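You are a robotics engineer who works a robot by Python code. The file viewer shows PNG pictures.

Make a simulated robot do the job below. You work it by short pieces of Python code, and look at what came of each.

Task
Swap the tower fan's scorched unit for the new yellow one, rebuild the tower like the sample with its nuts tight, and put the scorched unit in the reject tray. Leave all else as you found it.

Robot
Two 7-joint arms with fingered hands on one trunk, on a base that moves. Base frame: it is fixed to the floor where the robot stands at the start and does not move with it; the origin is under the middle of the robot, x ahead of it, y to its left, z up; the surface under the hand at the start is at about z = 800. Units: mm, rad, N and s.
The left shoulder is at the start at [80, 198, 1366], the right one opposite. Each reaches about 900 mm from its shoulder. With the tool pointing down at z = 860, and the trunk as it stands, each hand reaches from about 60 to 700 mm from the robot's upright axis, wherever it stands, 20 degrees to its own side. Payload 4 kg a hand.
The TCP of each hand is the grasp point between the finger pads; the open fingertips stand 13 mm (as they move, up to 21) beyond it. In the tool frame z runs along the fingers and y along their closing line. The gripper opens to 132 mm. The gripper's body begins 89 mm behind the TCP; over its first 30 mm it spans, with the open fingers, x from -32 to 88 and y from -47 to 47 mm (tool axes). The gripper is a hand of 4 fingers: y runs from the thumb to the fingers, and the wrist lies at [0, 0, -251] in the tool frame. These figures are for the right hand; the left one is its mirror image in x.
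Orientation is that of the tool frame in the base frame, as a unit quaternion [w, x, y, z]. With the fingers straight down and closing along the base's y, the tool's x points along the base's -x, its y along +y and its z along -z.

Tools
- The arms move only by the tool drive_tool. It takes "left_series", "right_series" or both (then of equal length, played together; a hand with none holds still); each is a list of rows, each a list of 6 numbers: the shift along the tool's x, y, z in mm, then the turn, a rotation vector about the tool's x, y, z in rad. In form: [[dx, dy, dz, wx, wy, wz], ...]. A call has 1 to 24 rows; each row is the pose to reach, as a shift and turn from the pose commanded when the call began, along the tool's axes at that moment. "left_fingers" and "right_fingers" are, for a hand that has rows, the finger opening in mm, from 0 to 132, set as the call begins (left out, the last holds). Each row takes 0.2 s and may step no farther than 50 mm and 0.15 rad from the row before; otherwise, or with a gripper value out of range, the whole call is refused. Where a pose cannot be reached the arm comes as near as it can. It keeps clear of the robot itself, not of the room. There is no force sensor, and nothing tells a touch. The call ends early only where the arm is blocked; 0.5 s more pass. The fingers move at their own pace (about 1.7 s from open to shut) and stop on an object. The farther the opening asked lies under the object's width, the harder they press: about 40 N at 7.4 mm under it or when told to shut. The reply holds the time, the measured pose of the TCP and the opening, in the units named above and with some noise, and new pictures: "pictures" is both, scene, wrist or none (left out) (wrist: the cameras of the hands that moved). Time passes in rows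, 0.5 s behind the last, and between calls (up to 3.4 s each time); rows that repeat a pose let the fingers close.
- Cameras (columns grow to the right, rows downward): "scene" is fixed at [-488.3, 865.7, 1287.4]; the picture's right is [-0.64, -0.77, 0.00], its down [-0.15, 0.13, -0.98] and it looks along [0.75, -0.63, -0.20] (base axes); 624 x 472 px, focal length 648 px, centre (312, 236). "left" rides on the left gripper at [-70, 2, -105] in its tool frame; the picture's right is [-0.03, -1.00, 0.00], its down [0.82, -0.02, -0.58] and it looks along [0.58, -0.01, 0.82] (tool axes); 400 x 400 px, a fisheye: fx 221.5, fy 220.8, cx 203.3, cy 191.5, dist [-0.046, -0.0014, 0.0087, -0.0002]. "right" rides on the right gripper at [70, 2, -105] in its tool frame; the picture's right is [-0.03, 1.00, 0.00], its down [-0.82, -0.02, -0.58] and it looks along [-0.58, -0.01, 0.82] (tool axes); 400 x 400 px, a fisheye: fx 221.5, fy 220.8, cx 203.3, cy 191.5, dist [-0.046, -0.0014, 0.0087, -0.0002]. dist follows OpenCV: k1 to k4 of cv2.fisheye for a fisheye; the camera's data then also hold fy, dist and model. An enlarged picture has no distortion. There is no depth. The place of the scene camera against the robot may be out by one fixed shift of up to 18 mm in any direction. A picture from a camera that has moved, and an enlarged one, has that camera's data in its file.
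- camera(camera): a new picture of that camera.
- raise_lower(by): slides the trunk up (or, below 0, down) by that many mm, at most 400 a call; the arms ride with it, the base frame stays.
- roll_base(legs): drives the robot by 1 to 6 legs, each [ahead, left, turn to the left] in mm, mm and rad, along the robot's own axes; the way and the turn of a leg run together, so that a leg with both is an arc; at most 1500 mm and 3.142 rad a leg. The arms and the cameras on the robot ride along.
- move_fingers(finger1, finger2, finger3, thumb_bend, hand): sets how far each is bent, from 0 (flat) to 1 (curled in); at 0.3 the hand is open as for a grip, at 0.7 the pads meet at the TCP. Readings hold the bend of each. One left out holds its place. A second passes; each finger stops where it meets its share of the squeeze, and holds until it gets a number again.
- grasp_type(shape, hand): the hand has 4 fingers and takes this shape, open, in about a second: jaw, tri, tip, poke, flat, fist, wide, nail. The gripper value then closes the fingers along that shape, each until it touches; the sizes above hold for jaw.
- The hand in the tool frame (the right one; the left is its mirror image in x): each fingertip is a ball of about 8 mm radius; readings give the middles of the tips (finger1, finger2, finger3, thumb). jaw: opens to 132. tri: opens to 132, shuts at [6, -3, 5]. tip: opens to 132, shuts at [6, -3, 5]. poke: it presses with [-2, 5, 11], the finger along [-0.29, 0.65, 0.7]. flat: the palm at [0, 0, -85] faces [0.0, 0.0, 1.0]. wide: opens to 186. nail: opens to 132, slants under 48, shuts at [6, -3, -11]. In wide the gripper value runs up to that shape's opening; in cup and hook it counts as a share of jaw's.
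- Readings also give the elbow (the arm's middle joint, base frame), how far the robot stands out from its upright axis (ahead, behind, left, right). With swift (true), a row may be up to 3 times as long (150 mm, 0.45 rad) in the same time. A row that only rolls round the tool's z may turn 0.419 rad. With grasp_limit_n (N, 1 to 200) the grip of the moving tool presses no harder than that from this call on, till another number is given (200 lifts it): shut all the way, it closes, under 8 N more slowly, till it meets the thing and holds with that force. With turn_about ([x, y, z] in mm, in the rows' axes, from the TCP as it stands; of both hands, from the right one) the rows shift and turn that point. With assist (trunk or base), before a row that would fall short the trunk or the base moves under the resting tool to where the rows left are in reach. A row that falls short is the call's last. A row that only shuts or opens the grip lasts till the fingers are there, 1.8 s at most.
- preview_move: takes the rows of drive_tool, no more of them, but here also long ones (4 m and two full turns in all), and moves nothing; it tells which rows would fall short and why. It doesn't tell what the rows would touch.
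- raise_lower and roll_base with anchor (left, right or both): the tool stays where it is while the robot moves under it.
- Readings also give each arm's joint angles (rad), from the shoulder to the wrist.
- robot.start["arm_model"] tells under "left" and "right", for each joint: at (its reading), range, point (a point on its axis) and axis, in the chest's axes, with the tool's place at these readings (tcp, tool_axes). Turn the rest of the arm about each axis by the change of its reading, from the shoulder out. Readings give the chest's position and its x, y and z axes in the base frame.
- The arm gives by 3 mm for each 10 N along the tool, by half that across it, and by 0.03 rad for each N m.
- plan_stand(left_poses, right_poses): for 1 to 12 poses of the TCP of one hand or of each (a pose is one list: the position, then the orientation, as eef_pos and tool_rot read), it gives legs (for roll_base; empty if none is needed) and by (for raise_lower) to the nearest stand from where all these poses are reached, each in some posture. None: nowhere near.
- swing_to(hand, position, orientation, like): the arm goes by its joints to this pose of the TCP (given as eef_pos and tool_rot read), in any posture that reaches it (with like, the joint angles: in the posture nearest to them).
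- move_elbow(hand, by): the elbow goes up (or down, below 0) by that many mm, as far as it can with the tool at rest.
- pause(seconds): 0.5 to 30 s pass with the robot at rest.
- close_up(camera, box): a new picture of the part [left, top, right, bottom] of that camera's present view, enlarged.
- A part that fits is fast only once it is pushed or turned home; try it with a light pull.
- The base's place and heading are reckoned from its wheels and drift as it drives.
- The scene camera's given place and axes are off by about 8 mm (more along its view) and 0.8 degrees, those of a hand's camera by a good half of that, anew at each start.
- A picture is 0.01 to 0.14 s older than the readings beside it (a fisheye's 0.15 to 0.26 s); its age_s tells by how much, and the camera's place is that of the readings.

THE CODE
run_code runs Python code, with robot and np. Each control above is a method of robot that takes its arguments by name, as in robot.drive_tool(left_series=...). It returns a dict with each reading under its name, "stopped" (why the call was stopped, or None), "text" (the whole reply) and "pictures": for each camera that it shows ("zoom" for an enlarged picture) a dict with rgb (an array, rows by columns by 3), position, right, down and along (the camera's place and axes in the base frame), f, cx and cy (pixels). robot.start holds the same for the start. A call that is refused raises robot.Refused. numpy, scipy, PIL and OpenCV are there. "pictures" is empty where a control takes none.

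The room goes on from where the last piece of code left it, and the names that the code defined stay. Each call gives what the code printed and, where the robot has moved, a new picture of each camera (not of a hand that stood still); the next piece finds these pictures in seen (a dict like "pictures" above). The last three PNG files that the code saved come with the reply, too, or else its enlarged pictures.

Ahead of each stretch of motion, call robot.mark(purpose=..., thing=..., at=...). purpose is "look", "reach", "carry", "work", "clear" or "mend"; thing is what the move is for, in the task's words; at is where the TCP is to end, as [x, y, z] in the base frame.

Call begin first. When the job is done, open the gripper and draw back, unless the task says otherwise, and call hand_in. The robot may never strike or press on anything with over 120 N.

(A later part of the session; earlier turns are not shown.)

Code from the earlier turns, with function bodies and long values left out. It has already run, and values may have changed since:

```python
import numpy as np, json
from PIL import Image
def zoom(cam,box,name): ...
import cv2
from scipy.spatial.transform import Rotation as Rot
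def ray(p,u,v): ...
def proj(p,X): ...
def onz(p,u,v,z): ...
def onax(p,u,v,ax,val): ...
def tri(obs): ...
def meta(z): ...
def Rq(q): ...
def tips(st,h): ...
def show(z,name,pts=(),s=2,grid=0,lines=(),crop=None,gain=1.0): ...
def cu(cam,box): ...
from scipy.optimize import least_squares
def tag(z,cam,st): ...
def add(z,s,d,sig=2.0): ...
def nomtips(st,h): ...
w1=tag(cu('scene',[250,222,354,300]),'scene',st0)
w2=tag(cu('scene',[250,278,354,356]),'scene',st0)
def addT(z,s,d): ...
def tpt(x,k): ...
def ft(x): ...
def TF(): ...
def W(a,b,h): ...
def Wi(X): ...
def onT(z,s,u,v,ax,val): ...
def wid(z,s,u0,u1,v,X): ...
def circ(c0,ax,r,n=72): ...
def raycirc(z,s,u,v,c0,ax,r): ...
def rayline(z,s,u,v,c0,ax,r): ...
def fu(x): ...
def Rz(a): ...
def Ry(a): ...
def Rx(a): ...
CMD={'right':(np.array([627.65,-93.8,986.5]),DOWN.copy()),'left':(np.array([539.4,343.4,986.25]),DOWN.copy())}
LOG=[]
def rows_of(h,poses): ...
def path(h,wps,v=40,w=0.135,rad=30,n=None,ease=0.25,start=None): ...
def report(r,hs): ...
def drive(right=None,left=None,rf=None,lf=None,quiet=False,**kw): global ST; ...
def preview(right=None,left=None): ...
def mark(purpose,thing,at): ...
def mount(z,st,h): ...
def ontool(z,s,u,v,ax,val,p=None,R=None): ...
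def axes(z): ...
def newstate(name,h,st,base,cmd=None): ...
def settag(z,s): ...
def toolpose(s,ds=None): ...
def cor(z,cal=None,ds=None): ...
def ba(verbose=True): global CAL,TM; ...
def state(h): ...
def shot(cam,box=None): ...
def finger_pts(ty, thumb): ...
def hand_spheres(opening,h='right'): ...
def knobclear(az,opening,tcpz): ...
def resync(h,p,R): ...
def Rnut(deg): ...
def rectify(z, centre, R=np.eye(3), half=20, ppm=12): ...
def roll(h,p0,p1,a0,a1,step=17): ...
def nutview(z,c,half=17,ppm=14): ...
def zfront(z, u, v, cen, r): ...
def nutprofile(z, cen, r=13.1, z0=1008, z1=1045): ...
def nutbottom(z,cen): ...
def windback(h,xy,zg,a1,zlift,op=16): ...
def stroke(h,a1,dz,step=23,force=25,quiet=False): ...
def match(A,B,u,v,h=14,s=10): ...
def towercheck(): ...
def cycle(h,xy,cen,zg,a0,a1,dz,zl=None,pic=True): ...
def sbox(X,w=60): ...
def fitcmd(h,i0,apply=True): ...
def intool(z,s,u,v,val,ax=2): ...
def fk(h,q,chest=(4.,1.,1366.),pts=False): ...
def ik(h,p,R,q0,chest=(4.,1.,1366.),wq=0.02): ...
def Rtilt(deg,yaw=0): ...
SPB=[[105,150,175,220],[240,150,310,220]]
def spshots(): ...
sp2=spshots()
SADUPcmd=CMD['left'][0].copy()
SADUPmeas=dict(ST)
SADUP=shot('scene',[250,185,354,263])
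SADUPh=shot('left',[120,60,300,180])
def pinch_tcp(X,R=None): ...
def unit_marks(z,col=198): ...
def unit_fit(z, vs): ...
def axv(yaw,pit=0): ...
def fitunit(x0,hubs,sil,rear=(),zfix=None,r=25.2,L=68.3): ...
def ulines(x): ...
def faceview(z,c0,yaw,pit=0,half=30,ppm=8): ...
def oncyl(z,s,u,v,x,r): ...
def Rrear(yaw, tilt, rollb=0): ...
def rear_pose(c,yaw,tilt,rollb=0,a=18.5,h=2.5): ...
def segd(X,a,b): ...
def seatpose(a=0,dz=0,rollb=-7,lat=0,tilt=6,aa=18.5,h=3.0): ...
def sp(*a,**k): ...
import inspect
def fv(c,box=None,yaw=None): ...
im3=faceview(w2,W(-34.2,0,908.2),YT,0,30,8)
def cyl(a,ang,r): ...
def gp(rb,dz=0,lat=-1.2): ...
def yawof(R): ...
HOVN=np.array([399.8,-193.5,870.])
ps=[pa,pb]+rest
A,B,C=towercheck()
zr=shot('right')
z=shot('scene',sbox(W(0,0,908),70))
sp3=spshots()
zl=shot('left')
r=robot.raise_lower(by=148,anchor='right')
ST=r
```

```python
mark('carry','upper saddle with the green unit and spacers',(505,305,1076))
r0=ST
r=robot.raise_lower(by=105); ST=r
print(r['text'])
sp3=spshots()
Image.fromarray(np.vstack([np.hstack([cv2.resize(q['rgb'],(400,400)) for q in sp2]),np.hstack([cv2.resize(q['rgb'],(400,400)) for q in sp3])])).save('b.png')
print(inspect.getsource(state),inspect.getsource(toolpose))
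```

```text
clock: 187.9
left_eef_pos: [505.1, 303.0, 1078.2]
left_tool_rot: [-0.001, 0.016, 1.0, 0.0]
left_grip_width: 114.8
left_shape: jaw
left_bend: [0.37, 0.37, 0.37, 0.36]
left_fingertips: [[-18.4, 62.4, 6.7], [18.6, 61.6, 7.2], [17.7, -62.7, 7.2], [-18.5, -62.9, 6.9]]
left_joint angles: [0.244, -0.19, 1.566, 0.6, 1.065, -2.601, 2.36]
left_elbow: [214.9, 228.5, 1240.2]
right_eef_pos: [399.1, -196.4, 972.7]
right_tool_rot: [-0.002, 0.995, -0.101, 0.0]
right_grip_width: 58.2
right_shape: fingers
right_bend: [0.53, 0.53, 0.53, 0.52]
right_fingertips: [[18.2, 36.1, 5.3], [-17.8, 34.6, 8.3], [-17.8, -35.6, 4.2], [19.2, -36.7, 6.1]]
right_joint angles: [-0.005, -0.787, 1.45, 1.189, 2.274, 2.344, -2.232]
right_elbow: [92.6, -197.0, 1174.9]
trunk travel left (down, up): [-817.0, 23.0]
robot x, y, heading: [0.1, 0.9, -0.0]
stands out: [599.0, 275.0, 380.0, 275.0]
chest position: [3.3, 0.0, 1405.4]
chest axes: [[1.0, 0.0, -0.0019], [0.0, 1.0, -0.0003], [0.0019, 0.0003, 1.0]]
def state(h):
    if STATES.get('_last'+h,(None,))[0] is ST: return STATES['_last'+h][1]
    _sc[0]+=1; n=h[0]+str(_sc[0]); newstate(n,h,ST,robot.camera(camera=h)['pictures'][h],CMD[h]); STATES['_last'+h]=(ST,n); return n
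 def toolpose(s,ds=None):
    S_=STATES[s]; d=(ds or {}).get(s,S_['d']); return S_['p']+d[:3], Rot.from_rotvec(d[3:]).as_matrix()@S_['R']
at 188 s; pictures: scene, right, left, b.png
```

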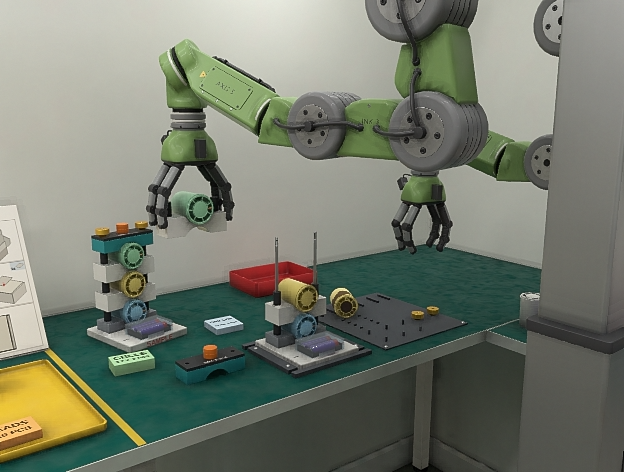

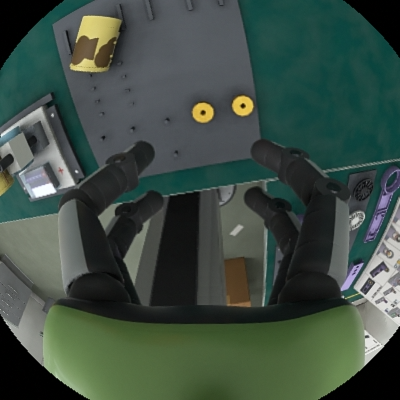

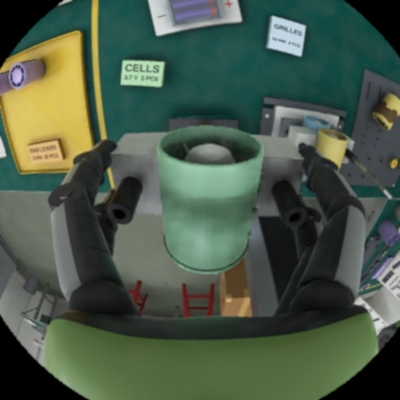

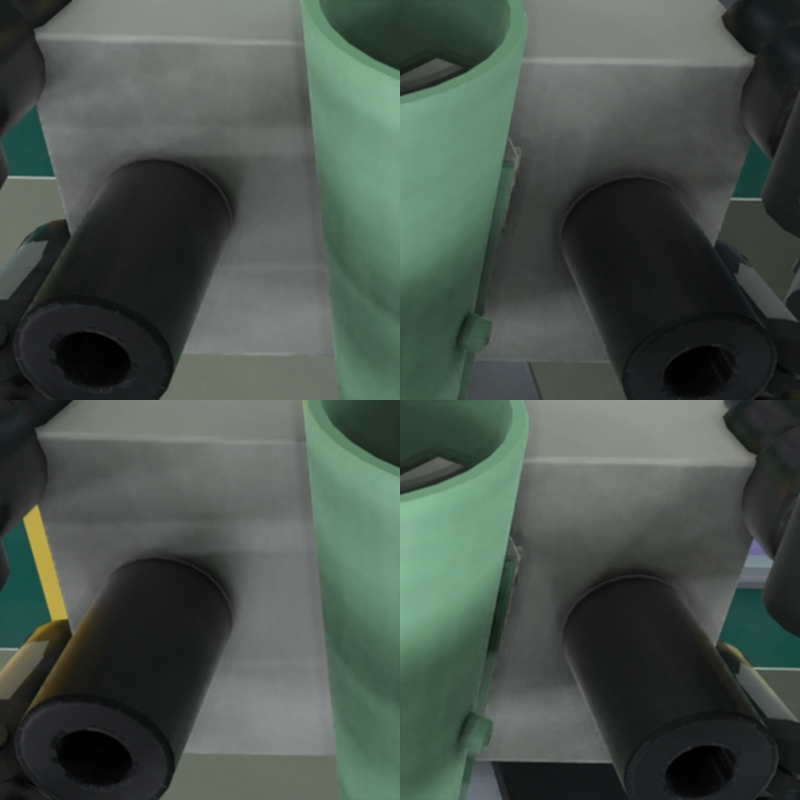

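```python
print([ (np.round(np.array(l['left_eef_pos'])-c['left'][0],1).tolist()) for c,l in LOG[37:]])
CMD['left']=(np.array([505.,305,1076.0]),CMD['left'][1])
CMD['right']=(np.array([399.8,-194.3,971.0]),CMD['right'][1])
I1=len(LOG)
tgt=np.array(SADUPcmd[0] if isinstance(SADUPcmd,tuple) and len(SADUPcmd)==2 else SADUPcmd,float); print(tgt, SADUPmeas)
RLs=CMD['left'][1]
ps=path('left',[((482,190,1069),RLs),(tgt,RLs)],v=20,rad=50,ease=0.35)
print(len(ps)); preview(left=ps)
```

```text
[[-2.1, -1.0, 1.3], [-1.2, -1.5, 2.0], [-0.5, -1.0, 0.1], [-1.2, -1.5, 2.8], [-2.3, -0.5, 1.4], [-1.8, -0.4, 1.1], [-2.1, -0.4, 1.2], [-1.8, -0.3, 1.1], [-0.7, -0.3, 1.1], [-0.8, -0.8, 2.3], [-0.7, -0.7, 2.3], [-2.6, -1.1, 1.7], [0.0, -1.2, 1.4], [0.3, -0.7, 1.0], [-0.2, -1.3, 2.2], [-1.6, 0.4, 2.6], [-1.6, 0.3, 2.6], [-1.5, 0.4, 2.5], [-1.4, 0.4, 2.4], [-1.6, 0.3, 2.5], [-1.6, 0.4, 2.5], [-1.5, 0.2, 2.5], [-1.2, 0.4, 2.3], [-1.6, 0.3, 2.5], [-1.7, 0.3, 2.7], [-0.8, -1.8, 1.2]]
[ 453.8  109.3 1063. ] {'stopped': None, 'text': "clock: 132.2\nleft_eef_pos: [452.6, 107.8, 1065.8]\nleft_tool_rot: [0.0, 0.016, 1.0, 0.001]\nleft_grip_width: 114.4\nleft_shape: jaw\nleft_bend: [0.37, 0.37, 0.37, 0.36]\nleft_fingertips: [[-18.4, 62.4, 6.7], [18.6, 61.6, 7.2], [17.7, -62.7, 7.2], [-18.5, -62.9, 6.9]]\nleft_joint angles: [-0.239, -0.501, 1.641, 0.841, 1.072, -2.611, 2.85]\nleft_elbow: [164.5, 178.6, 1227.4]\nright_eef_pos: [384.6, -70.5, 981.8]\nright_tool_rot: [0.106, 0.015, 0.994, 0.0]\nright_grip_width: 59.5\nright_shape: tri\nright_bend: [0.52, 0.52, 0.52, 0.52]\nright_fingertips: [[18.8, 36.4, 5.7], [-18.0, 36.8, 4.8], [-18.4, -36.8, 4.9], [18.1, -37.5, 4.6]]\nright_joint angles: [-0.473, -0.628, 0.958, 1.682, 2.196, 2.3, 1.196]\nright_elbow: [72.4, -200.9, 1132.8]\nleft joints allow a turn about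 the tool's z of: [5.934, -0.175]\ntrunk travel left (down, up): [-828.0, 12.0]\nrobot x, y, heading: [0.1, 0.9, -0.0]\nstands out: [547.0, 275.0, 281.0, 319.0]\nchest position: [1.9, 1.0, 1413.4]\nchest axes: [[1.0, 0.0, -0.0015], [0.0, 1.0, 0.0], [0.0015, 0.0, 1.0]]", 'clock': 132.2, 'left_eef_pos': [452.6, 107.8, 1065.8], 'left_tool_rot': [0.0, 0.016, 1.0, 0.001], 'left_grip_width': 114.4, 'left_shape': 'jaw', 'left_bend': [0.37, 0.37, 0.37, 0.36], 'left_fingertips': [[-18.4, 62.4, 6.7], [18.6, 61.6, 7.2], [17.7, -62.7, 7.2], [-18.5, -62.9, 6.9]], 'left_joint angles': [-0.239, -0.501, 1.641, 0.841, 1.072, -2.611, 2.85], 'left_elbow': [164.5, 178.6, 1227.4], 'right_eef_pos': [384.6, -70.5, 981.8], 'right_tool_rot': [0.106, 0.015, 0.994, 0.0], 'right_grip_width': 59.5, 'right_shape': 'tri', 'right_bend': [0.52, 0.52, 0.52, 0.52], 'right_fingertips': [[18.8, 36.4, 5.7], [-18.0, 36.8, 4.8], [-18.4, -36.8, 4.9], [18.1, -37.5, 4.6]], 'right_joint angles': [-0.473, -0.628, 0.958, 1.682, 2.196, 2.3, 1.196], 'right_elbow': [72.4, -200.9, 1132.8], "left joints allow a turn about the tool's z of": [5.934, -0.175], 'trunk travel left (down, up)': [-828.0, 12.0], 'robot x, y, heading': [0.1, 0.9, -0.0], 'stands out': [547.0, 275.0, 281.0, 319.0], 'chest position': [1.9, 1.0, 1413.4], 'chest axes': [[1.0, 0.0, -0.0015], [0.0, 1.0, 0.0], [0.0015, 0.0, 1.0]], 'pictures': {}}
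13
every row is in reach
left fingertips at the last pose, as now bent (base frame): [[472.0, 170.0, 1058.0], [436.0, 171.0, 1058.0], [432.0, 46.0, 1058.0], [468.0, 45.0, 1058.0]]
at 188 s; pictures: scene
```

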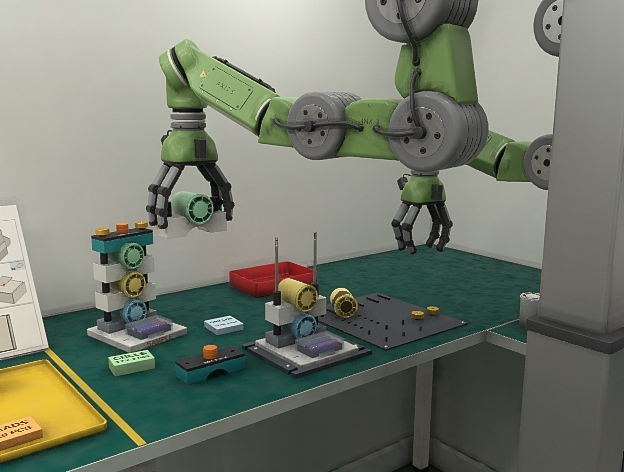

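```python
ps=path('left',[((482,190,1072),RLs),(tgt+[0,0,4],RLs)],v=20,rad=50,ease=0.35)+[(tgt+[0,0,1],RLs),(tgt,RLs)]
mark('carry','upper saddle with the green unit and spacers',tgt)
r=drive(left=ps); print(r['chest position'])
zs=shot('scene',[250,185,354,263]); zh=shot('left',[120,60,300,180])
def two(a,b,name,s=1.0,vert=False):
    im=(np.vstack if vert else np.hstack)([a['rgb'],b['rgb']]); Image.fromarray(cv2.resize(im,None,fx=s,fy=s,interpolation=cv2.INTER_CUBIC)).save(name+'.png')
two(SADUP,zs,'a',1.3); two(SADUPh,zh,'b',1.2,True)
sp3=spshots()
Image.fromarray(np.vstack([np.hstack([cv2.resize(q['rgb'],(400,400)) for q in sp2]),np.hstack([cv2.resize(q['rgb'],(400,400)) for q in sp3])])).save('c.png')
```

```text
left cmd [ 453.8  109.3 1063. ] err [-0.1 -1.5  2.2] rot err [0.002, 0.002, -0.002] grip 114.4 j [-0.236, -0.489, 1.663, 0.836, 1.136, -2.688, 2.913]
[2.2, -0.7, 1400.7]
at 192 s; pictures: scene, left, a.png, b.png, c.png
```

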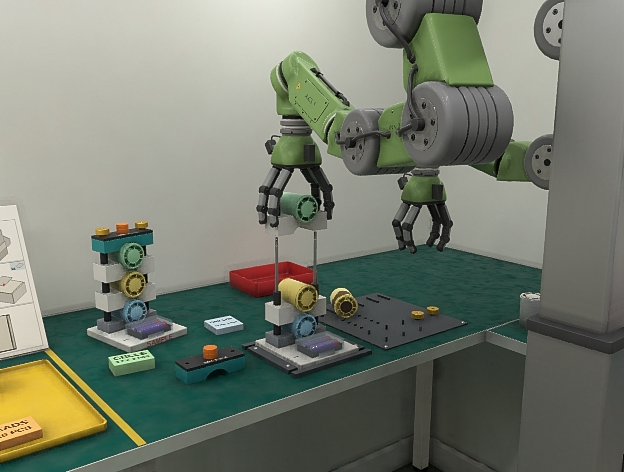

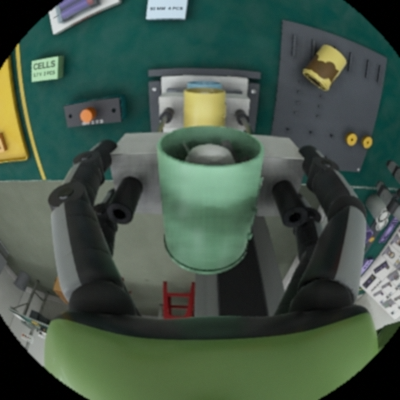

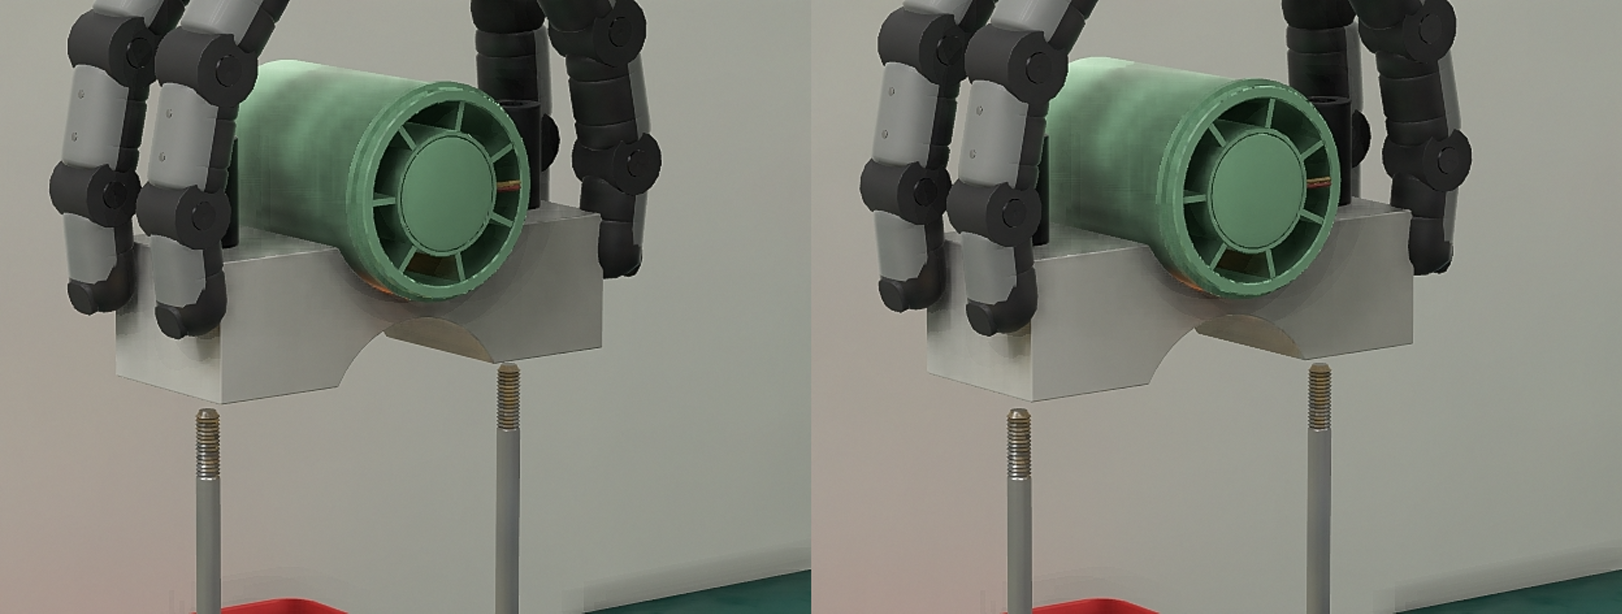

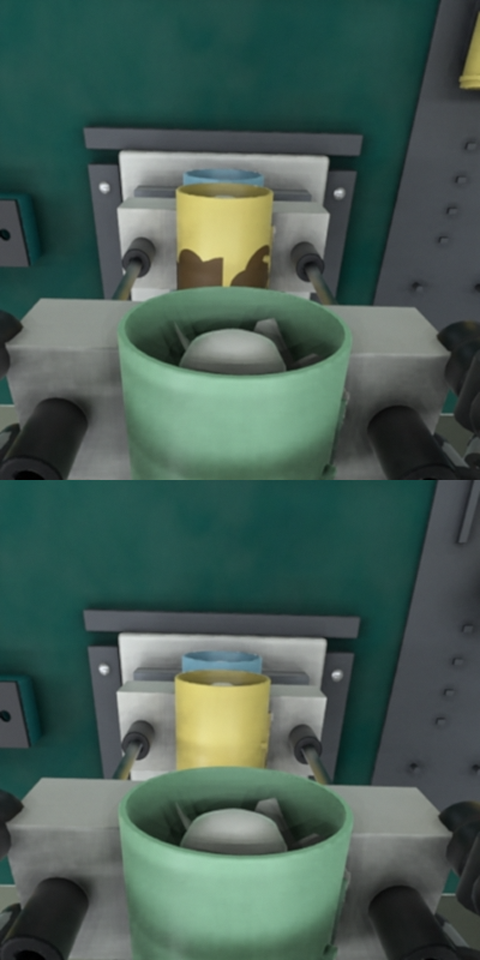

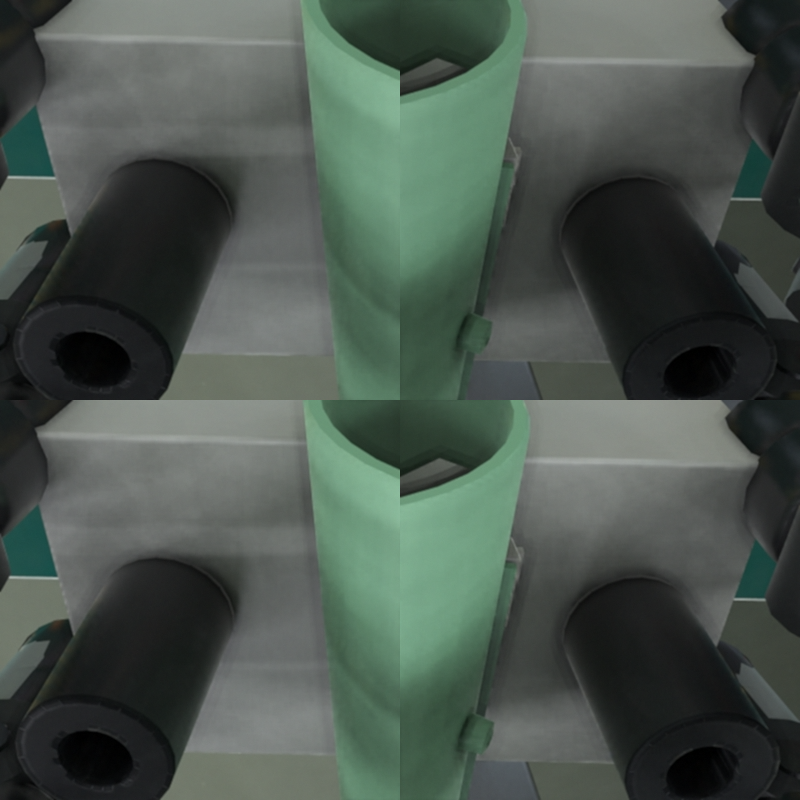

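```python
k=zs['f']/1210; print('px/mm',k)
for nm,uv in [('sad nl bot',(221,401)),('sad fl bot',(117,374)),('sad nr bot',(601,346)),('sad nr top',(598,215)),('sad nl top',(224,262)),('green hub',(495,187)),('rodL',(207,412)),('rodR',(508,370))]:
    d,q=match(SADUP,zs,uv[0]/1.3,uv[1]/1.3,h=9 if 'rod' not in nm else 6,s=6); print(nm,'right %.2f up %.2f q %.2f'%(d[0]/k,-d[1]/k,q))
print('hand f',zh['f'],zh['rgb'].shape)
for nm,uv in [('screw L',(104,188)),('screw R',(339,193)),('bar L',(85,130)),('bar R',(362,137)),('spacer L',(137,256)),('spacer R',(310,262)),('sad L',(40,300)),('sad R',(418,310)),('cap',(30,262)),('pin',(443,240))]:
    d,q=match(SADUPh,zh,uv[0]/1.2,uv[1]/1.2,h=9,s=6); print(nm,np.round(d,2),round(float(q),2))
```

```text
px/mm 3.215206611570248
sad nl bot right -0.07 up 0.54 q 0.76
sad fl bot right -0.07 up 0.62 q 0.85
sad nr bot right -0.02 up 0.93 q 0.99
sad nr top right -0.18 up 0.85 q 0.94
sad nl top right -0.08 up 0.61 q 0.97
green hub right -0.23 up 0.76 q 0.91
rodL right 0.02 up 0.06 q 0.93
rodR right 0.00 up 0.03 q 0.90
hand f 389.0 (400, 400, 3)
screw L [-0.3  1.6] 0.98
screw R [-1.9  1.5] 0.98
bar L [-0.1  2. ] 1.0
bar R [-2.2  2. ] 0.99
spacer L [0.2 1.3] 0.93
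spacer R [-2.   1.6] 0.92
sad L [ 1.3 -0.6] 0.99
sad R [ 1.1 -0. ] 1.0
cap [0.2 0.7] 0.99
pin [-2.2  1. ] 0.95
at 192 s; pictures: none, as the robot has not moved
```

```python
def gray(z): return cv2.cvtColor(z['rgb'],cv2.COLOR_RGB2GRAY).astype(np.float32)
def rodcols(z,rows,ug,half=9):
    g=gray(z); a=z['rgb'].astype(float); out=[]
    return g
def prj(c,X):
    d=np.asarray(X)-c['position']; return np.stack([c['cx']+c['f']*(d@c['right'])/(d@c['along']),c['cy']+c['f']*(d@c['down'])/(d@c['along'])],-1)
def moved(c,x,piv):
    E=Rot.from_rotvec(x[3:]).as_matrix(); q=dict(c); q['position']=piv+x[:3]+E@(c['position']-piv)
    for k in ('right','down','along'): q[k]=E@c[k]
    return q
cref=cor(SADUPh)
for k in ('f','cx','cy'): print(k,SADUPh[k],zh[k])
from scipy.ndimage import map_coordinates, gaussian_filter
def relsolve(ref,cur,patches,piv):
    c0=cor(ref); g0=gaussian_filter(gray(ref),0.7); g1=gaussian_filter(gray(cur),0.7); S_=[]
    for (u,v,hu,hv,zz) in patches:
        U,V=np.meshgrid(np.arange(int(u-hu),int(u+hu)+1),np.arange(int(v-hv),int(v+hv)+1)); U=U.ravel();V=V.ravel()
        d=c0['along'][None]+((U+.5-c0['cx'])/c0['f'])[:,None]*c0['right']+((V+.5-c0['cy'])/c0['f'])[:,None]*c0['down']
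        if zz is None: t=(451.2-c0['position'][0])/d[:,0]
        else: t=(zz-c0['position'][2])/d[:,2]
        X=c0['position']+t[:,None]*d; a=g0[V,U]; a=(a-a.mean())/a.std(); S_.append((X,a))
    def f(x):
        c=moved(c0,x*[1,1,1,1e-3,1e-3,1e-3],piv); o=[]
        for X,a in S_:
            uv=prj(c,X); b=map_coordinates(g1,[uv[:,1]-.5,uv[:,0]-.5],order=1,mode='nearest'); b=(b-b.mean())/b.std(); o.append((a-b)/np.sqrt(len(a)))
        return np.concatenate(o)
    s=least_squares(f,np.array([0.5,-0.5,1,0.1,0.1,0.1]),diff_step=None,x_scale=1,jac='3-point',loss='linear'); J=s.jac
    print('shift',s.x[:3].round(2),'rot mrad',s.x[3:].round(2),'cost',round(s.cost,4),'rel sd',(np.sqrt(np.diag(np.linalg.inv(J.T@J)))*0.05).round(2))
    return s.x
pt=[(104,188,9,9,810),(339,193,9,9,810),(85,130,8,8,812),(362,137,8,8,812),(122,153,8,7,812),(326,158,8,7,812),(30,262,9,9,829),(32,203,8,8,829),(443,240,8,8,805),(452,210,8,8,805),(461,180,8,8,805),(470,146,7,7,805),(420,288,8,8,805),(470,288,7,7,805),(433,30,8,12,803),(97,280,9,9,810),(347,285,9,9,810),(122,289,9,6,None),(323,294,9,6,None)]
pt=[(u/1.2,v/1.2,a,b,z_) for u,v,a,b,z_ in pt]
x=relsolve(SADUPh,zh,pt,np.array([452,109,1034.]))
x=relsolve(SADUPh,zh,pt[:-2],np.array([452,109,1034.]))
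zh2=shot('left',[120,60,300,180]); x=relsolve(SADUPh,zh2,pt,np.array([452,109,1034.]))
show(zh,'a',s=2.4)
```

```text
f 389.0 389.0
cx 182.2 182.2
cy 358.3 358.3
shift [ 1.3 -0.9  2.3] rot mrad [ 0.  -0.8  0.3] cost 0.5655 rel sd [0.1 0.1 0.1 0.2 0.3 0.2]
shift [ 1.4 -0.9  2.2] rot mrad [ 0.2 -0.1  0.2] cost 0.366 rel sd [0.1 0.1 0.1 0.3 0.3 0.2]
shift [ 1.4 -0.8  2.3] rot mrad [-0.2 -0.1  0.4] cost 0.5785 rel sd [0.1 0.1 0.1 0.3 0.3 0.2]
at 192 s; pictures: a.png
```

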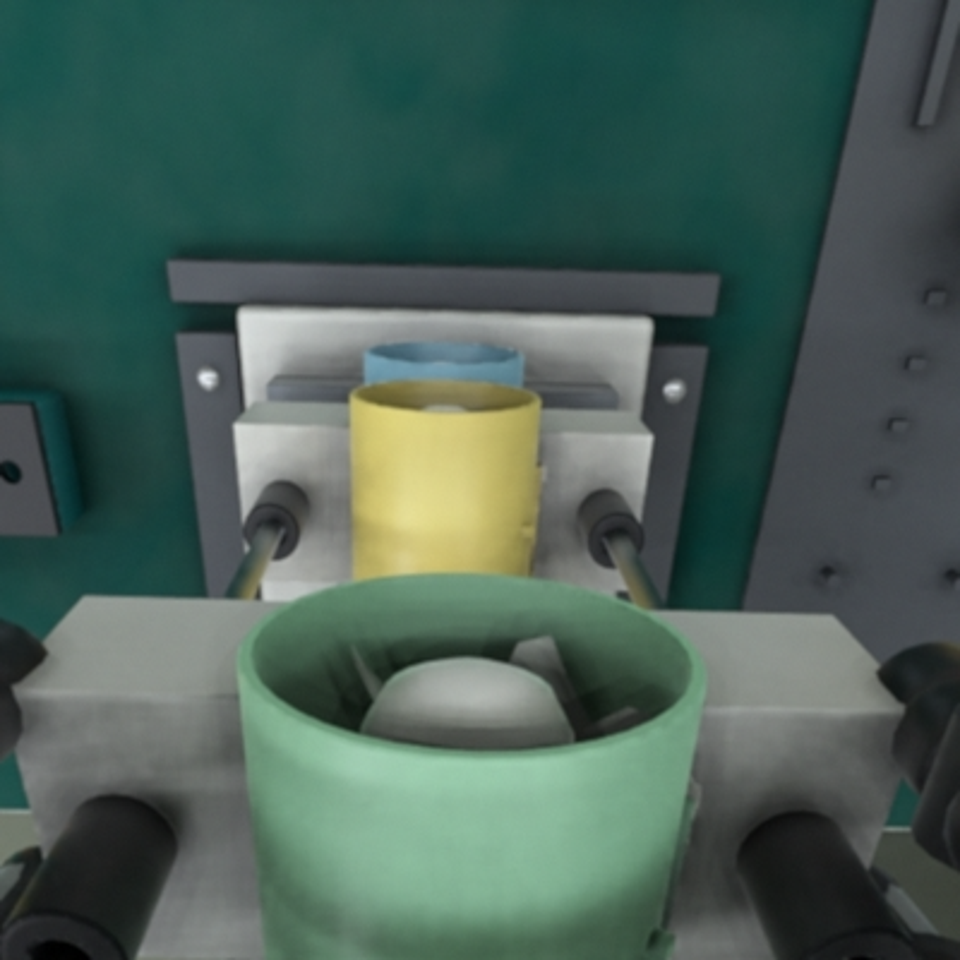

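```python
zL=shot('scene',[262,222,296,248]); zR=shot('scene',[300,214,334,240])
def sadlines(off,z0=1035.0):
    Ls=[]
    c=[W(a,l,z0)+off for a,l in ((21.75,57.7),(-21.75,57.7),(-21.75,-57.7))]
    Ls.append(c)
    for q in c: Ls.append([q,q+[0,0,33.4]])
    for l in (46.1,-46.1): Ls.append(circ(W(0,l,z0)+off,np.array([0,0,1.]),3.9)); Ls.append([W(0,l,1027),W(0,l,990)])
    return Ls
show(zL,'a',s=1.5,lines=sadlines(np.array([1.35,-1.05,0]))); show(zR,'b',s=1.5,lines=sadlines(np.array([1.35,-1.05,0])))
```

```text
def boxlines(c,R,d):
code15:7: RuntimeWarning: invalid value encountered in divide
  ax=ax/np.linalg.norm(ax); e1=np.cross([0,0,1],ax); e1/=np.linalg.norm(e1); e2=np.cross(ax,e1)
at 192 s; pictures: a.png, b.png
```

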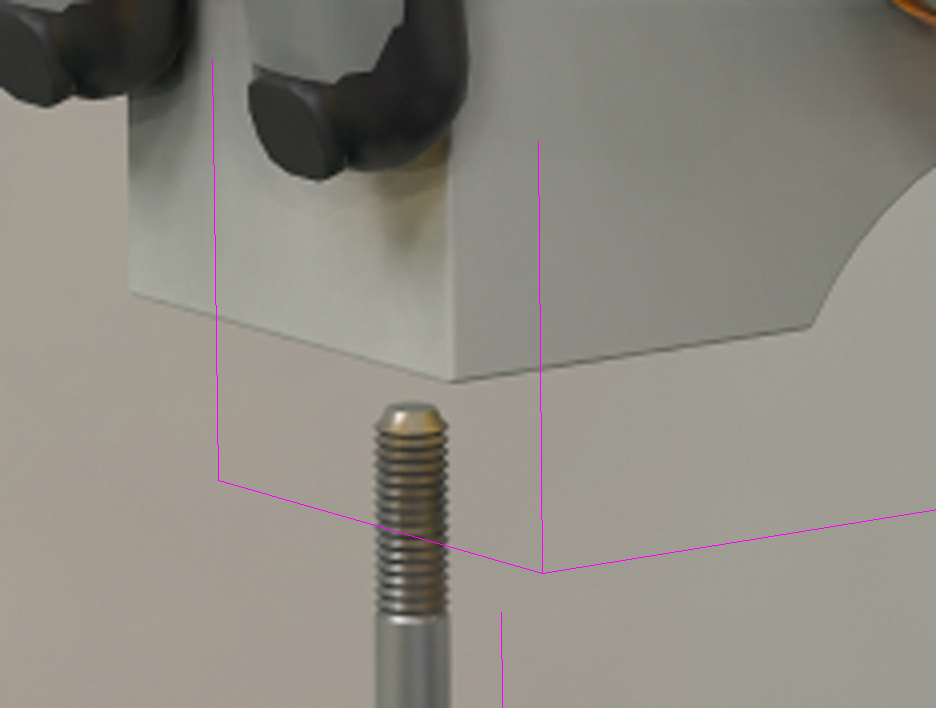

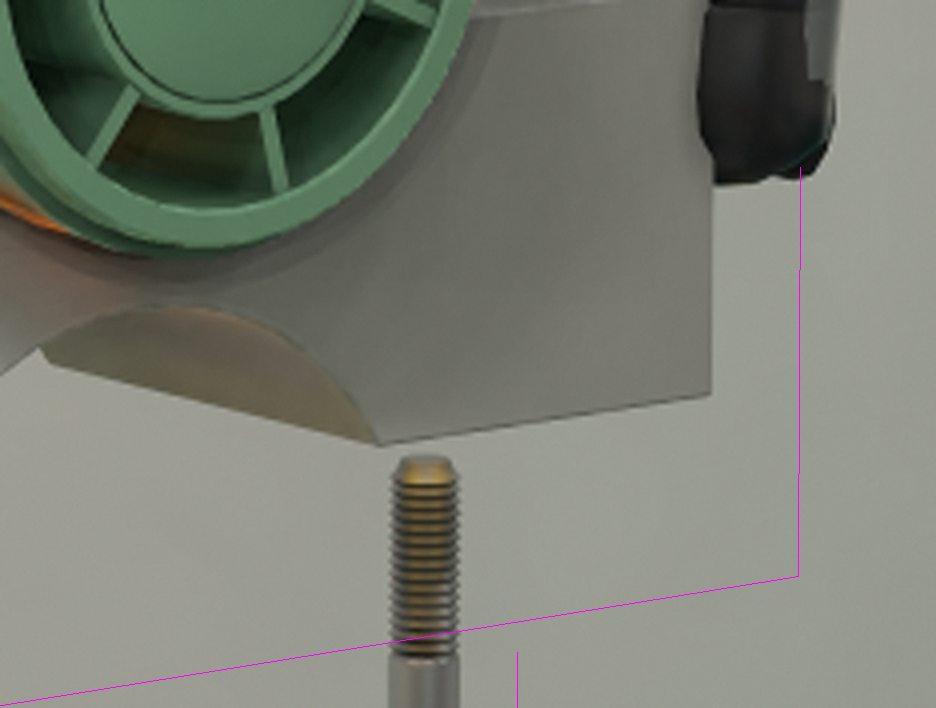

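```python
def sadl(off,z0=1033.8):
    Ls=[]
    for zz in (z0,z0+33.4):
        Ls.append([W(a,l,zz)+off for a,l in ((21.75,57.7),(-21.75,57.7),(-21.75,-57.7),(21.75,-57.7),(21.75,57.7))])
    for l in (46.1,-46.1):
        Ls.append([W(3.9*np.cos(t),l+3.9*np.sin(t),z0+33.4+25.6)+off for t in np.linspace(0,2*np.pi,40)])
        Ls.append([W(7.3*np.cos(t),l+7.3*np.sin(t),z0+33.4)+off for t in np.linspace(0,2*np.pi,40)])
        Ls.append([W(0,l,1027),W(0,l,921.6)])
        Ls.append([W(7.3*np.cos(t),l+7.3*np.sin(t),921.6) for t in np.linspace(0,2*np.pi,40)])
    return Ls
za=shot('left',[90,100,215,225]); zb=shot('left',[200,100,325,225])
show(cor(za),'a',s=2.4,lines=sadl(np.array([1.35,-1.05,0])),gain=1.3); show(cor(zb),'b',s=2.4,lines=sadl(np.array([1.35,-1.05,0])),gain=1.3)
print(za['f'])
```

```text
593.1
at 192 s; pictures: a.png, b.png
```

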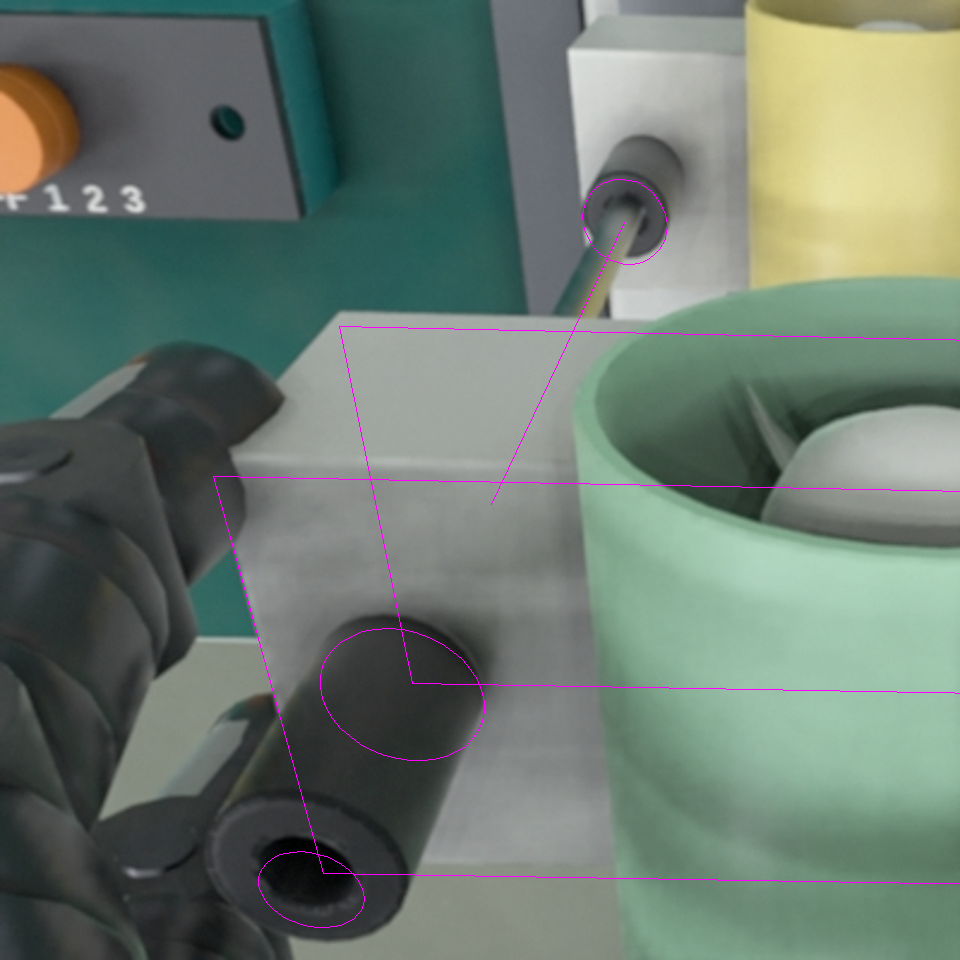

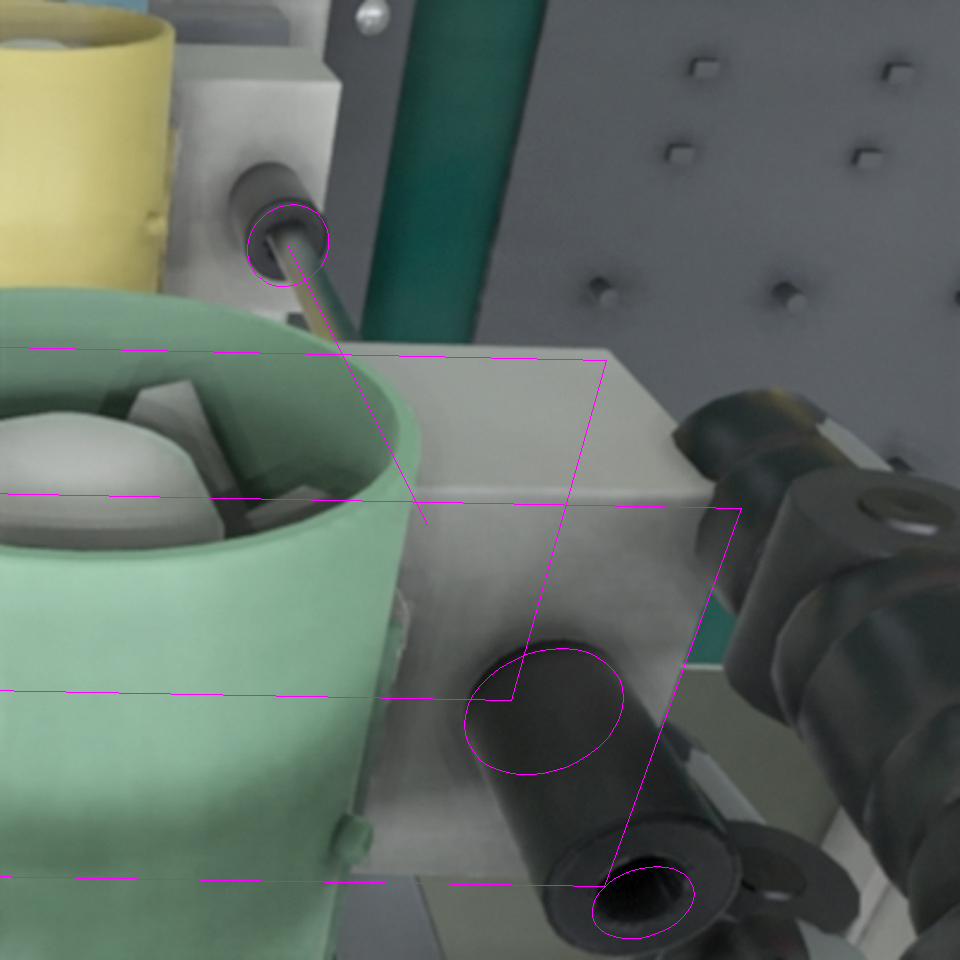

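```python
xyS=np.array([453.8-1.6,109.3+1.25])
L_=lambda z,d=(0,0):(np.r_[xyS+d,z],RLs)
mark('carry','upper saddle with the green unit and spacers',L_(951)[0])
r=drive(left=[L_(1061),L_(1058.5),L_(1056.5),L_(1054.5),L_(1052.3)]); print(r['chest position'])
zs2=shot('scene',[250,185,354,263]); two(zs,zs2,'a',1.3)
for nm,uv in [('sad fl bot',(117,372)),('sad nr top',(598,213)),('sad nl top',(224,260)),('green hub',(495,185))]:
    d,q=match(zs,zs2,uv[0]/1.3,uv[1]/1.3,h=9,s=42); print(nm,'right %.2f up %.2f q %.2f'%(d[0]/k,-d[1]/k,q))
def spcmp(name='c'):
    s_=spshots(); Image.fromarray(np.vstack([np.hstack([cv2.resize(q['rgb'],(400,400)) for q in sp2]),np.hstack([cv2.resize(q['rgb'],(400,400)) for q in s_])])).save(name+'.png'); return s_
spcmp()
```

```text
left cmd [ 452.2  110.5 1052.3] err [ 0.  -1.2  1.1] rot err [0.002, 0.002, -0.002] grip 114.4 j [-0.236, -0.496, 1.623, 0.871, 1.108, -2.655, 2.885]
[2.3, -0.6, 1400.7]
Traceback (most recent call last):
  File "code107", line 7, in <module>
    d,q=match(zs,zs2,uv[0]/1.3,uv[1]/1.3,h=9,s=42); print(nm,'right %.2f up %.2f q %.2f'%(d[0]/k,-d[1]/k,q))
                                                                                          ~~~~^~
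TypeError: ufunc 'divide' not supported for the input types, and the inputs could not be safely coerced to any supported types according to the casting rule ''safe''
at 193 s; pictures: scene, left, a.png
```

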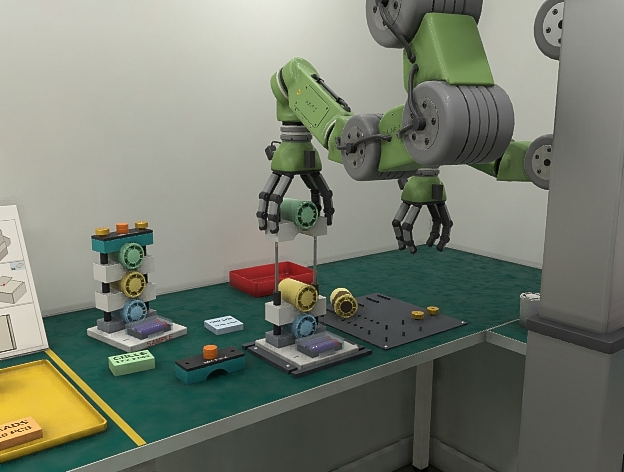

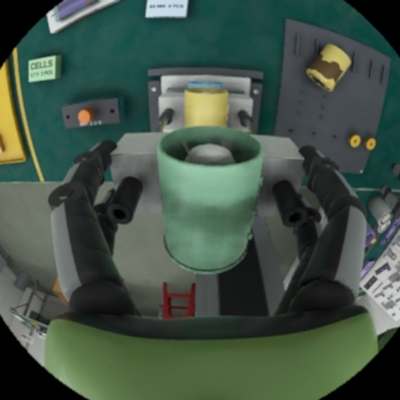

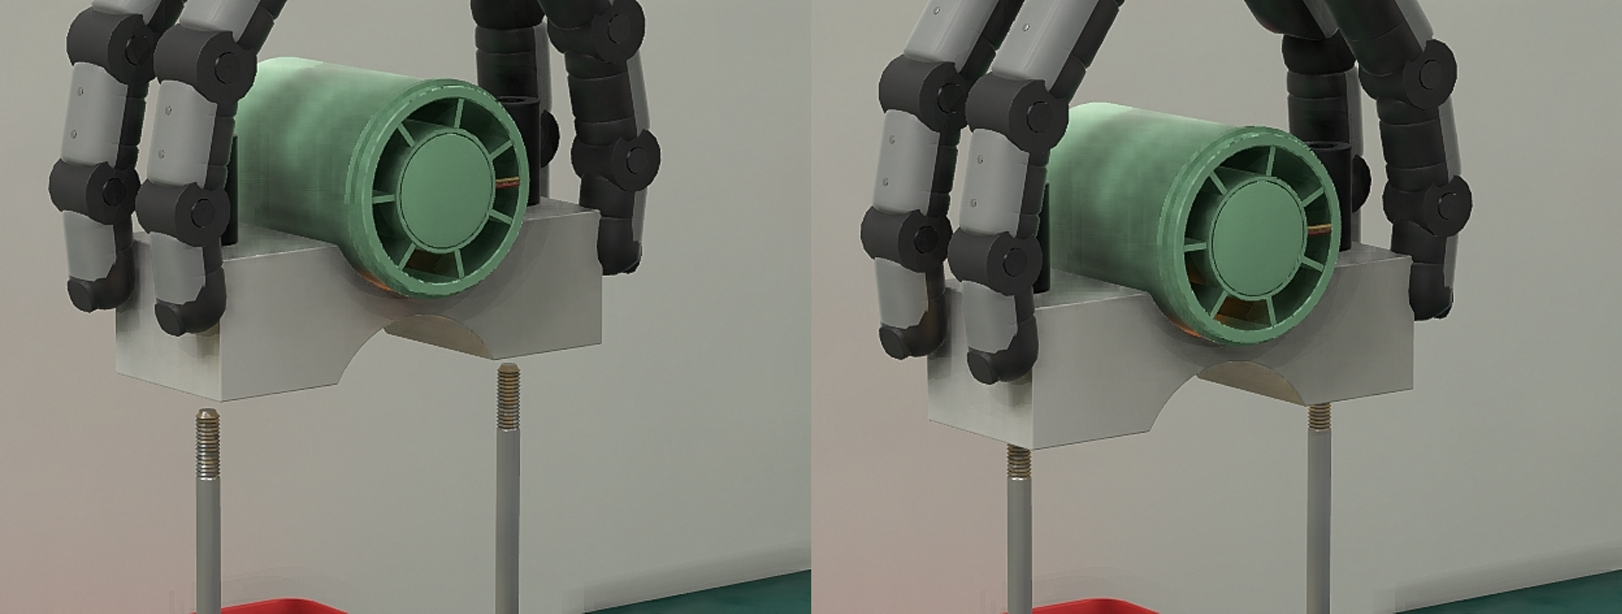

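```python
def spcmp(name='c'):
    s_=spshots(); Image.fromarray(np.vstack([np.hstack([cv2.resize(q['rgb'],(400,400)) for q in sp2]),np.hstack([cv2.resize(q['rgb'],(400,400)) for q in s_])])).save(name+'.png'); return s_
r=drive(left=[L_(z) for z in (1047,1039,1031,1025,1021,1017,1012)]); print(r['chest position'])
zs3=shot('scene',[250,200,354,278]); show(zs3,'a',s=1.6)
spcmp()
```

```text
left cmd [ 452.2  110.5 1012. ] err [-0.5 -1.   0.6] rot err [0.002, 0.002, -0.002] grip 114.4 j [-0.236, -0.482, 1.468, 0.958, 1.002, -2.524, 2.779]
[2.6, -0.7, 1400.6]
at 195 s; pictures: scene, left, a.png, c.png
```

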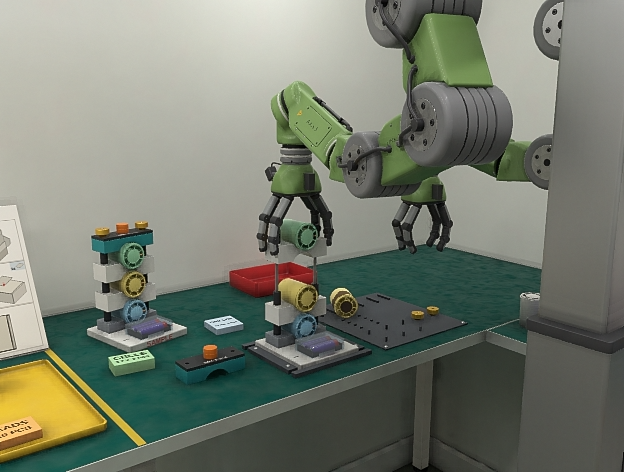

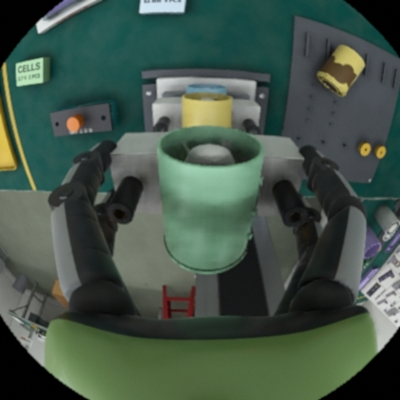

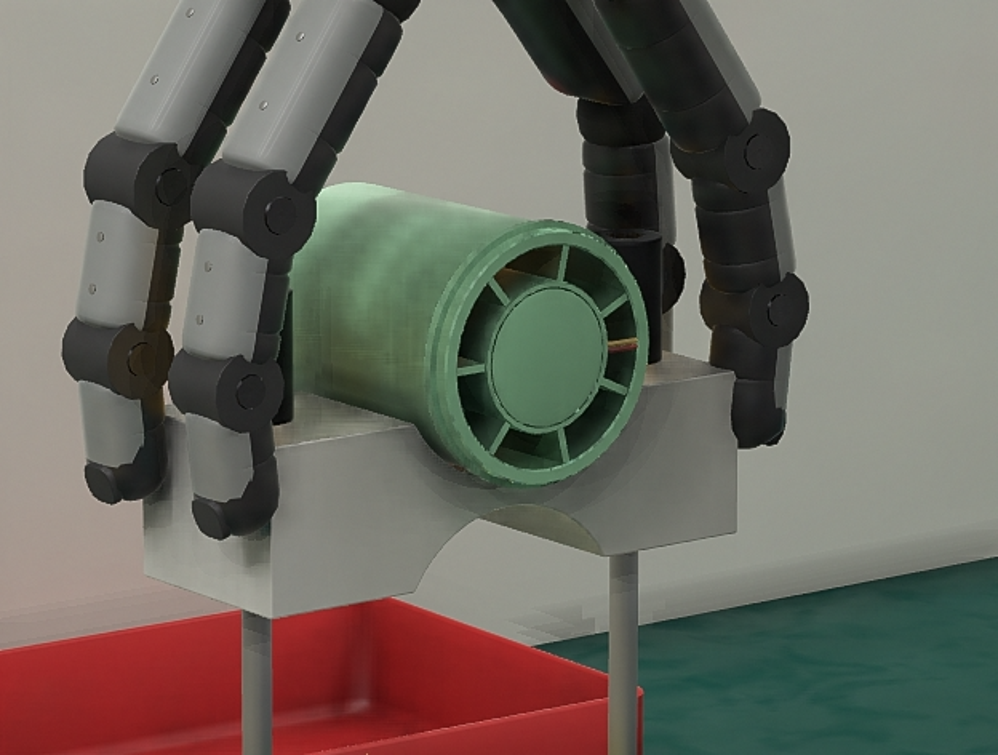

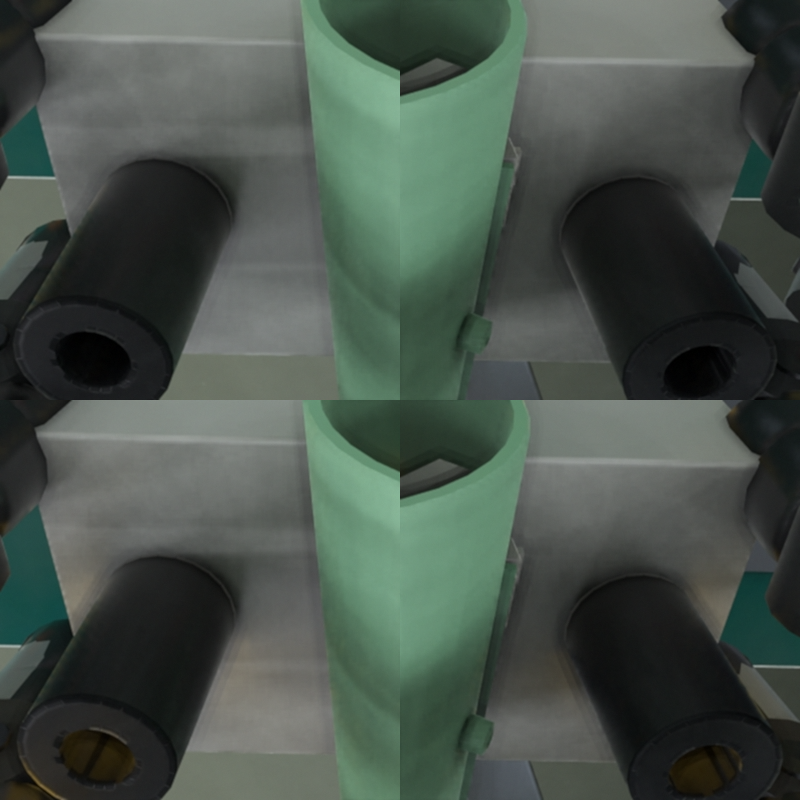

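```python
r=drive(left=[L_(z) for z in (1006,995,982,970,961,956,953,951.2)]); print(r['chest position'])
A,B,C=towercheck()
two(w1,A,'a',1.3); two(w2,B,'b',1.3)
spcmp()
```

```text
left cmd [452.2 110.5 951.2] err [-1.5 -2.8  2.2] rot err [0.002, -0.0, -0.002] grip 114.4 j [-0.236, -0.459, 1.297, 0.983, 0.831, -2.286, 2.608]
[3.4, 0.8, 1402.2]
cap nl top  right -2.27 up  0.94  q 0.21
cap nl bot  right -3.12 up -3.12  q 0.32
cap nr      right -1.44 up -1.37  q 0.30
rod R tip   right -2.92 up -3.23  q 0.08
green       right  0.49 up  2.44  q 0.89
upper nl    right -3.12 up  2.18  q 0.62
upper nr    right -0.19 up  1.99  q 0.85
mid unit    right  1.15 up  0.07  q 0.85
lower nl    right  0.35 up  0.45  q 0.88
blue        right -0.27 up  0.28  q 0.94
grey nl     right -0.30 up  0.36  q 0.91
base fl     right  0.42 up  0.41  q 0.99
base nl     right  0.24 up  0.39  q 0.99
base nr     right  0.29 up  0.14  q 0.95
jig         right -0.02 up  0.01  q 0.99
at 197 s; pictures: scene, left, a.png, b.png, c.png
```

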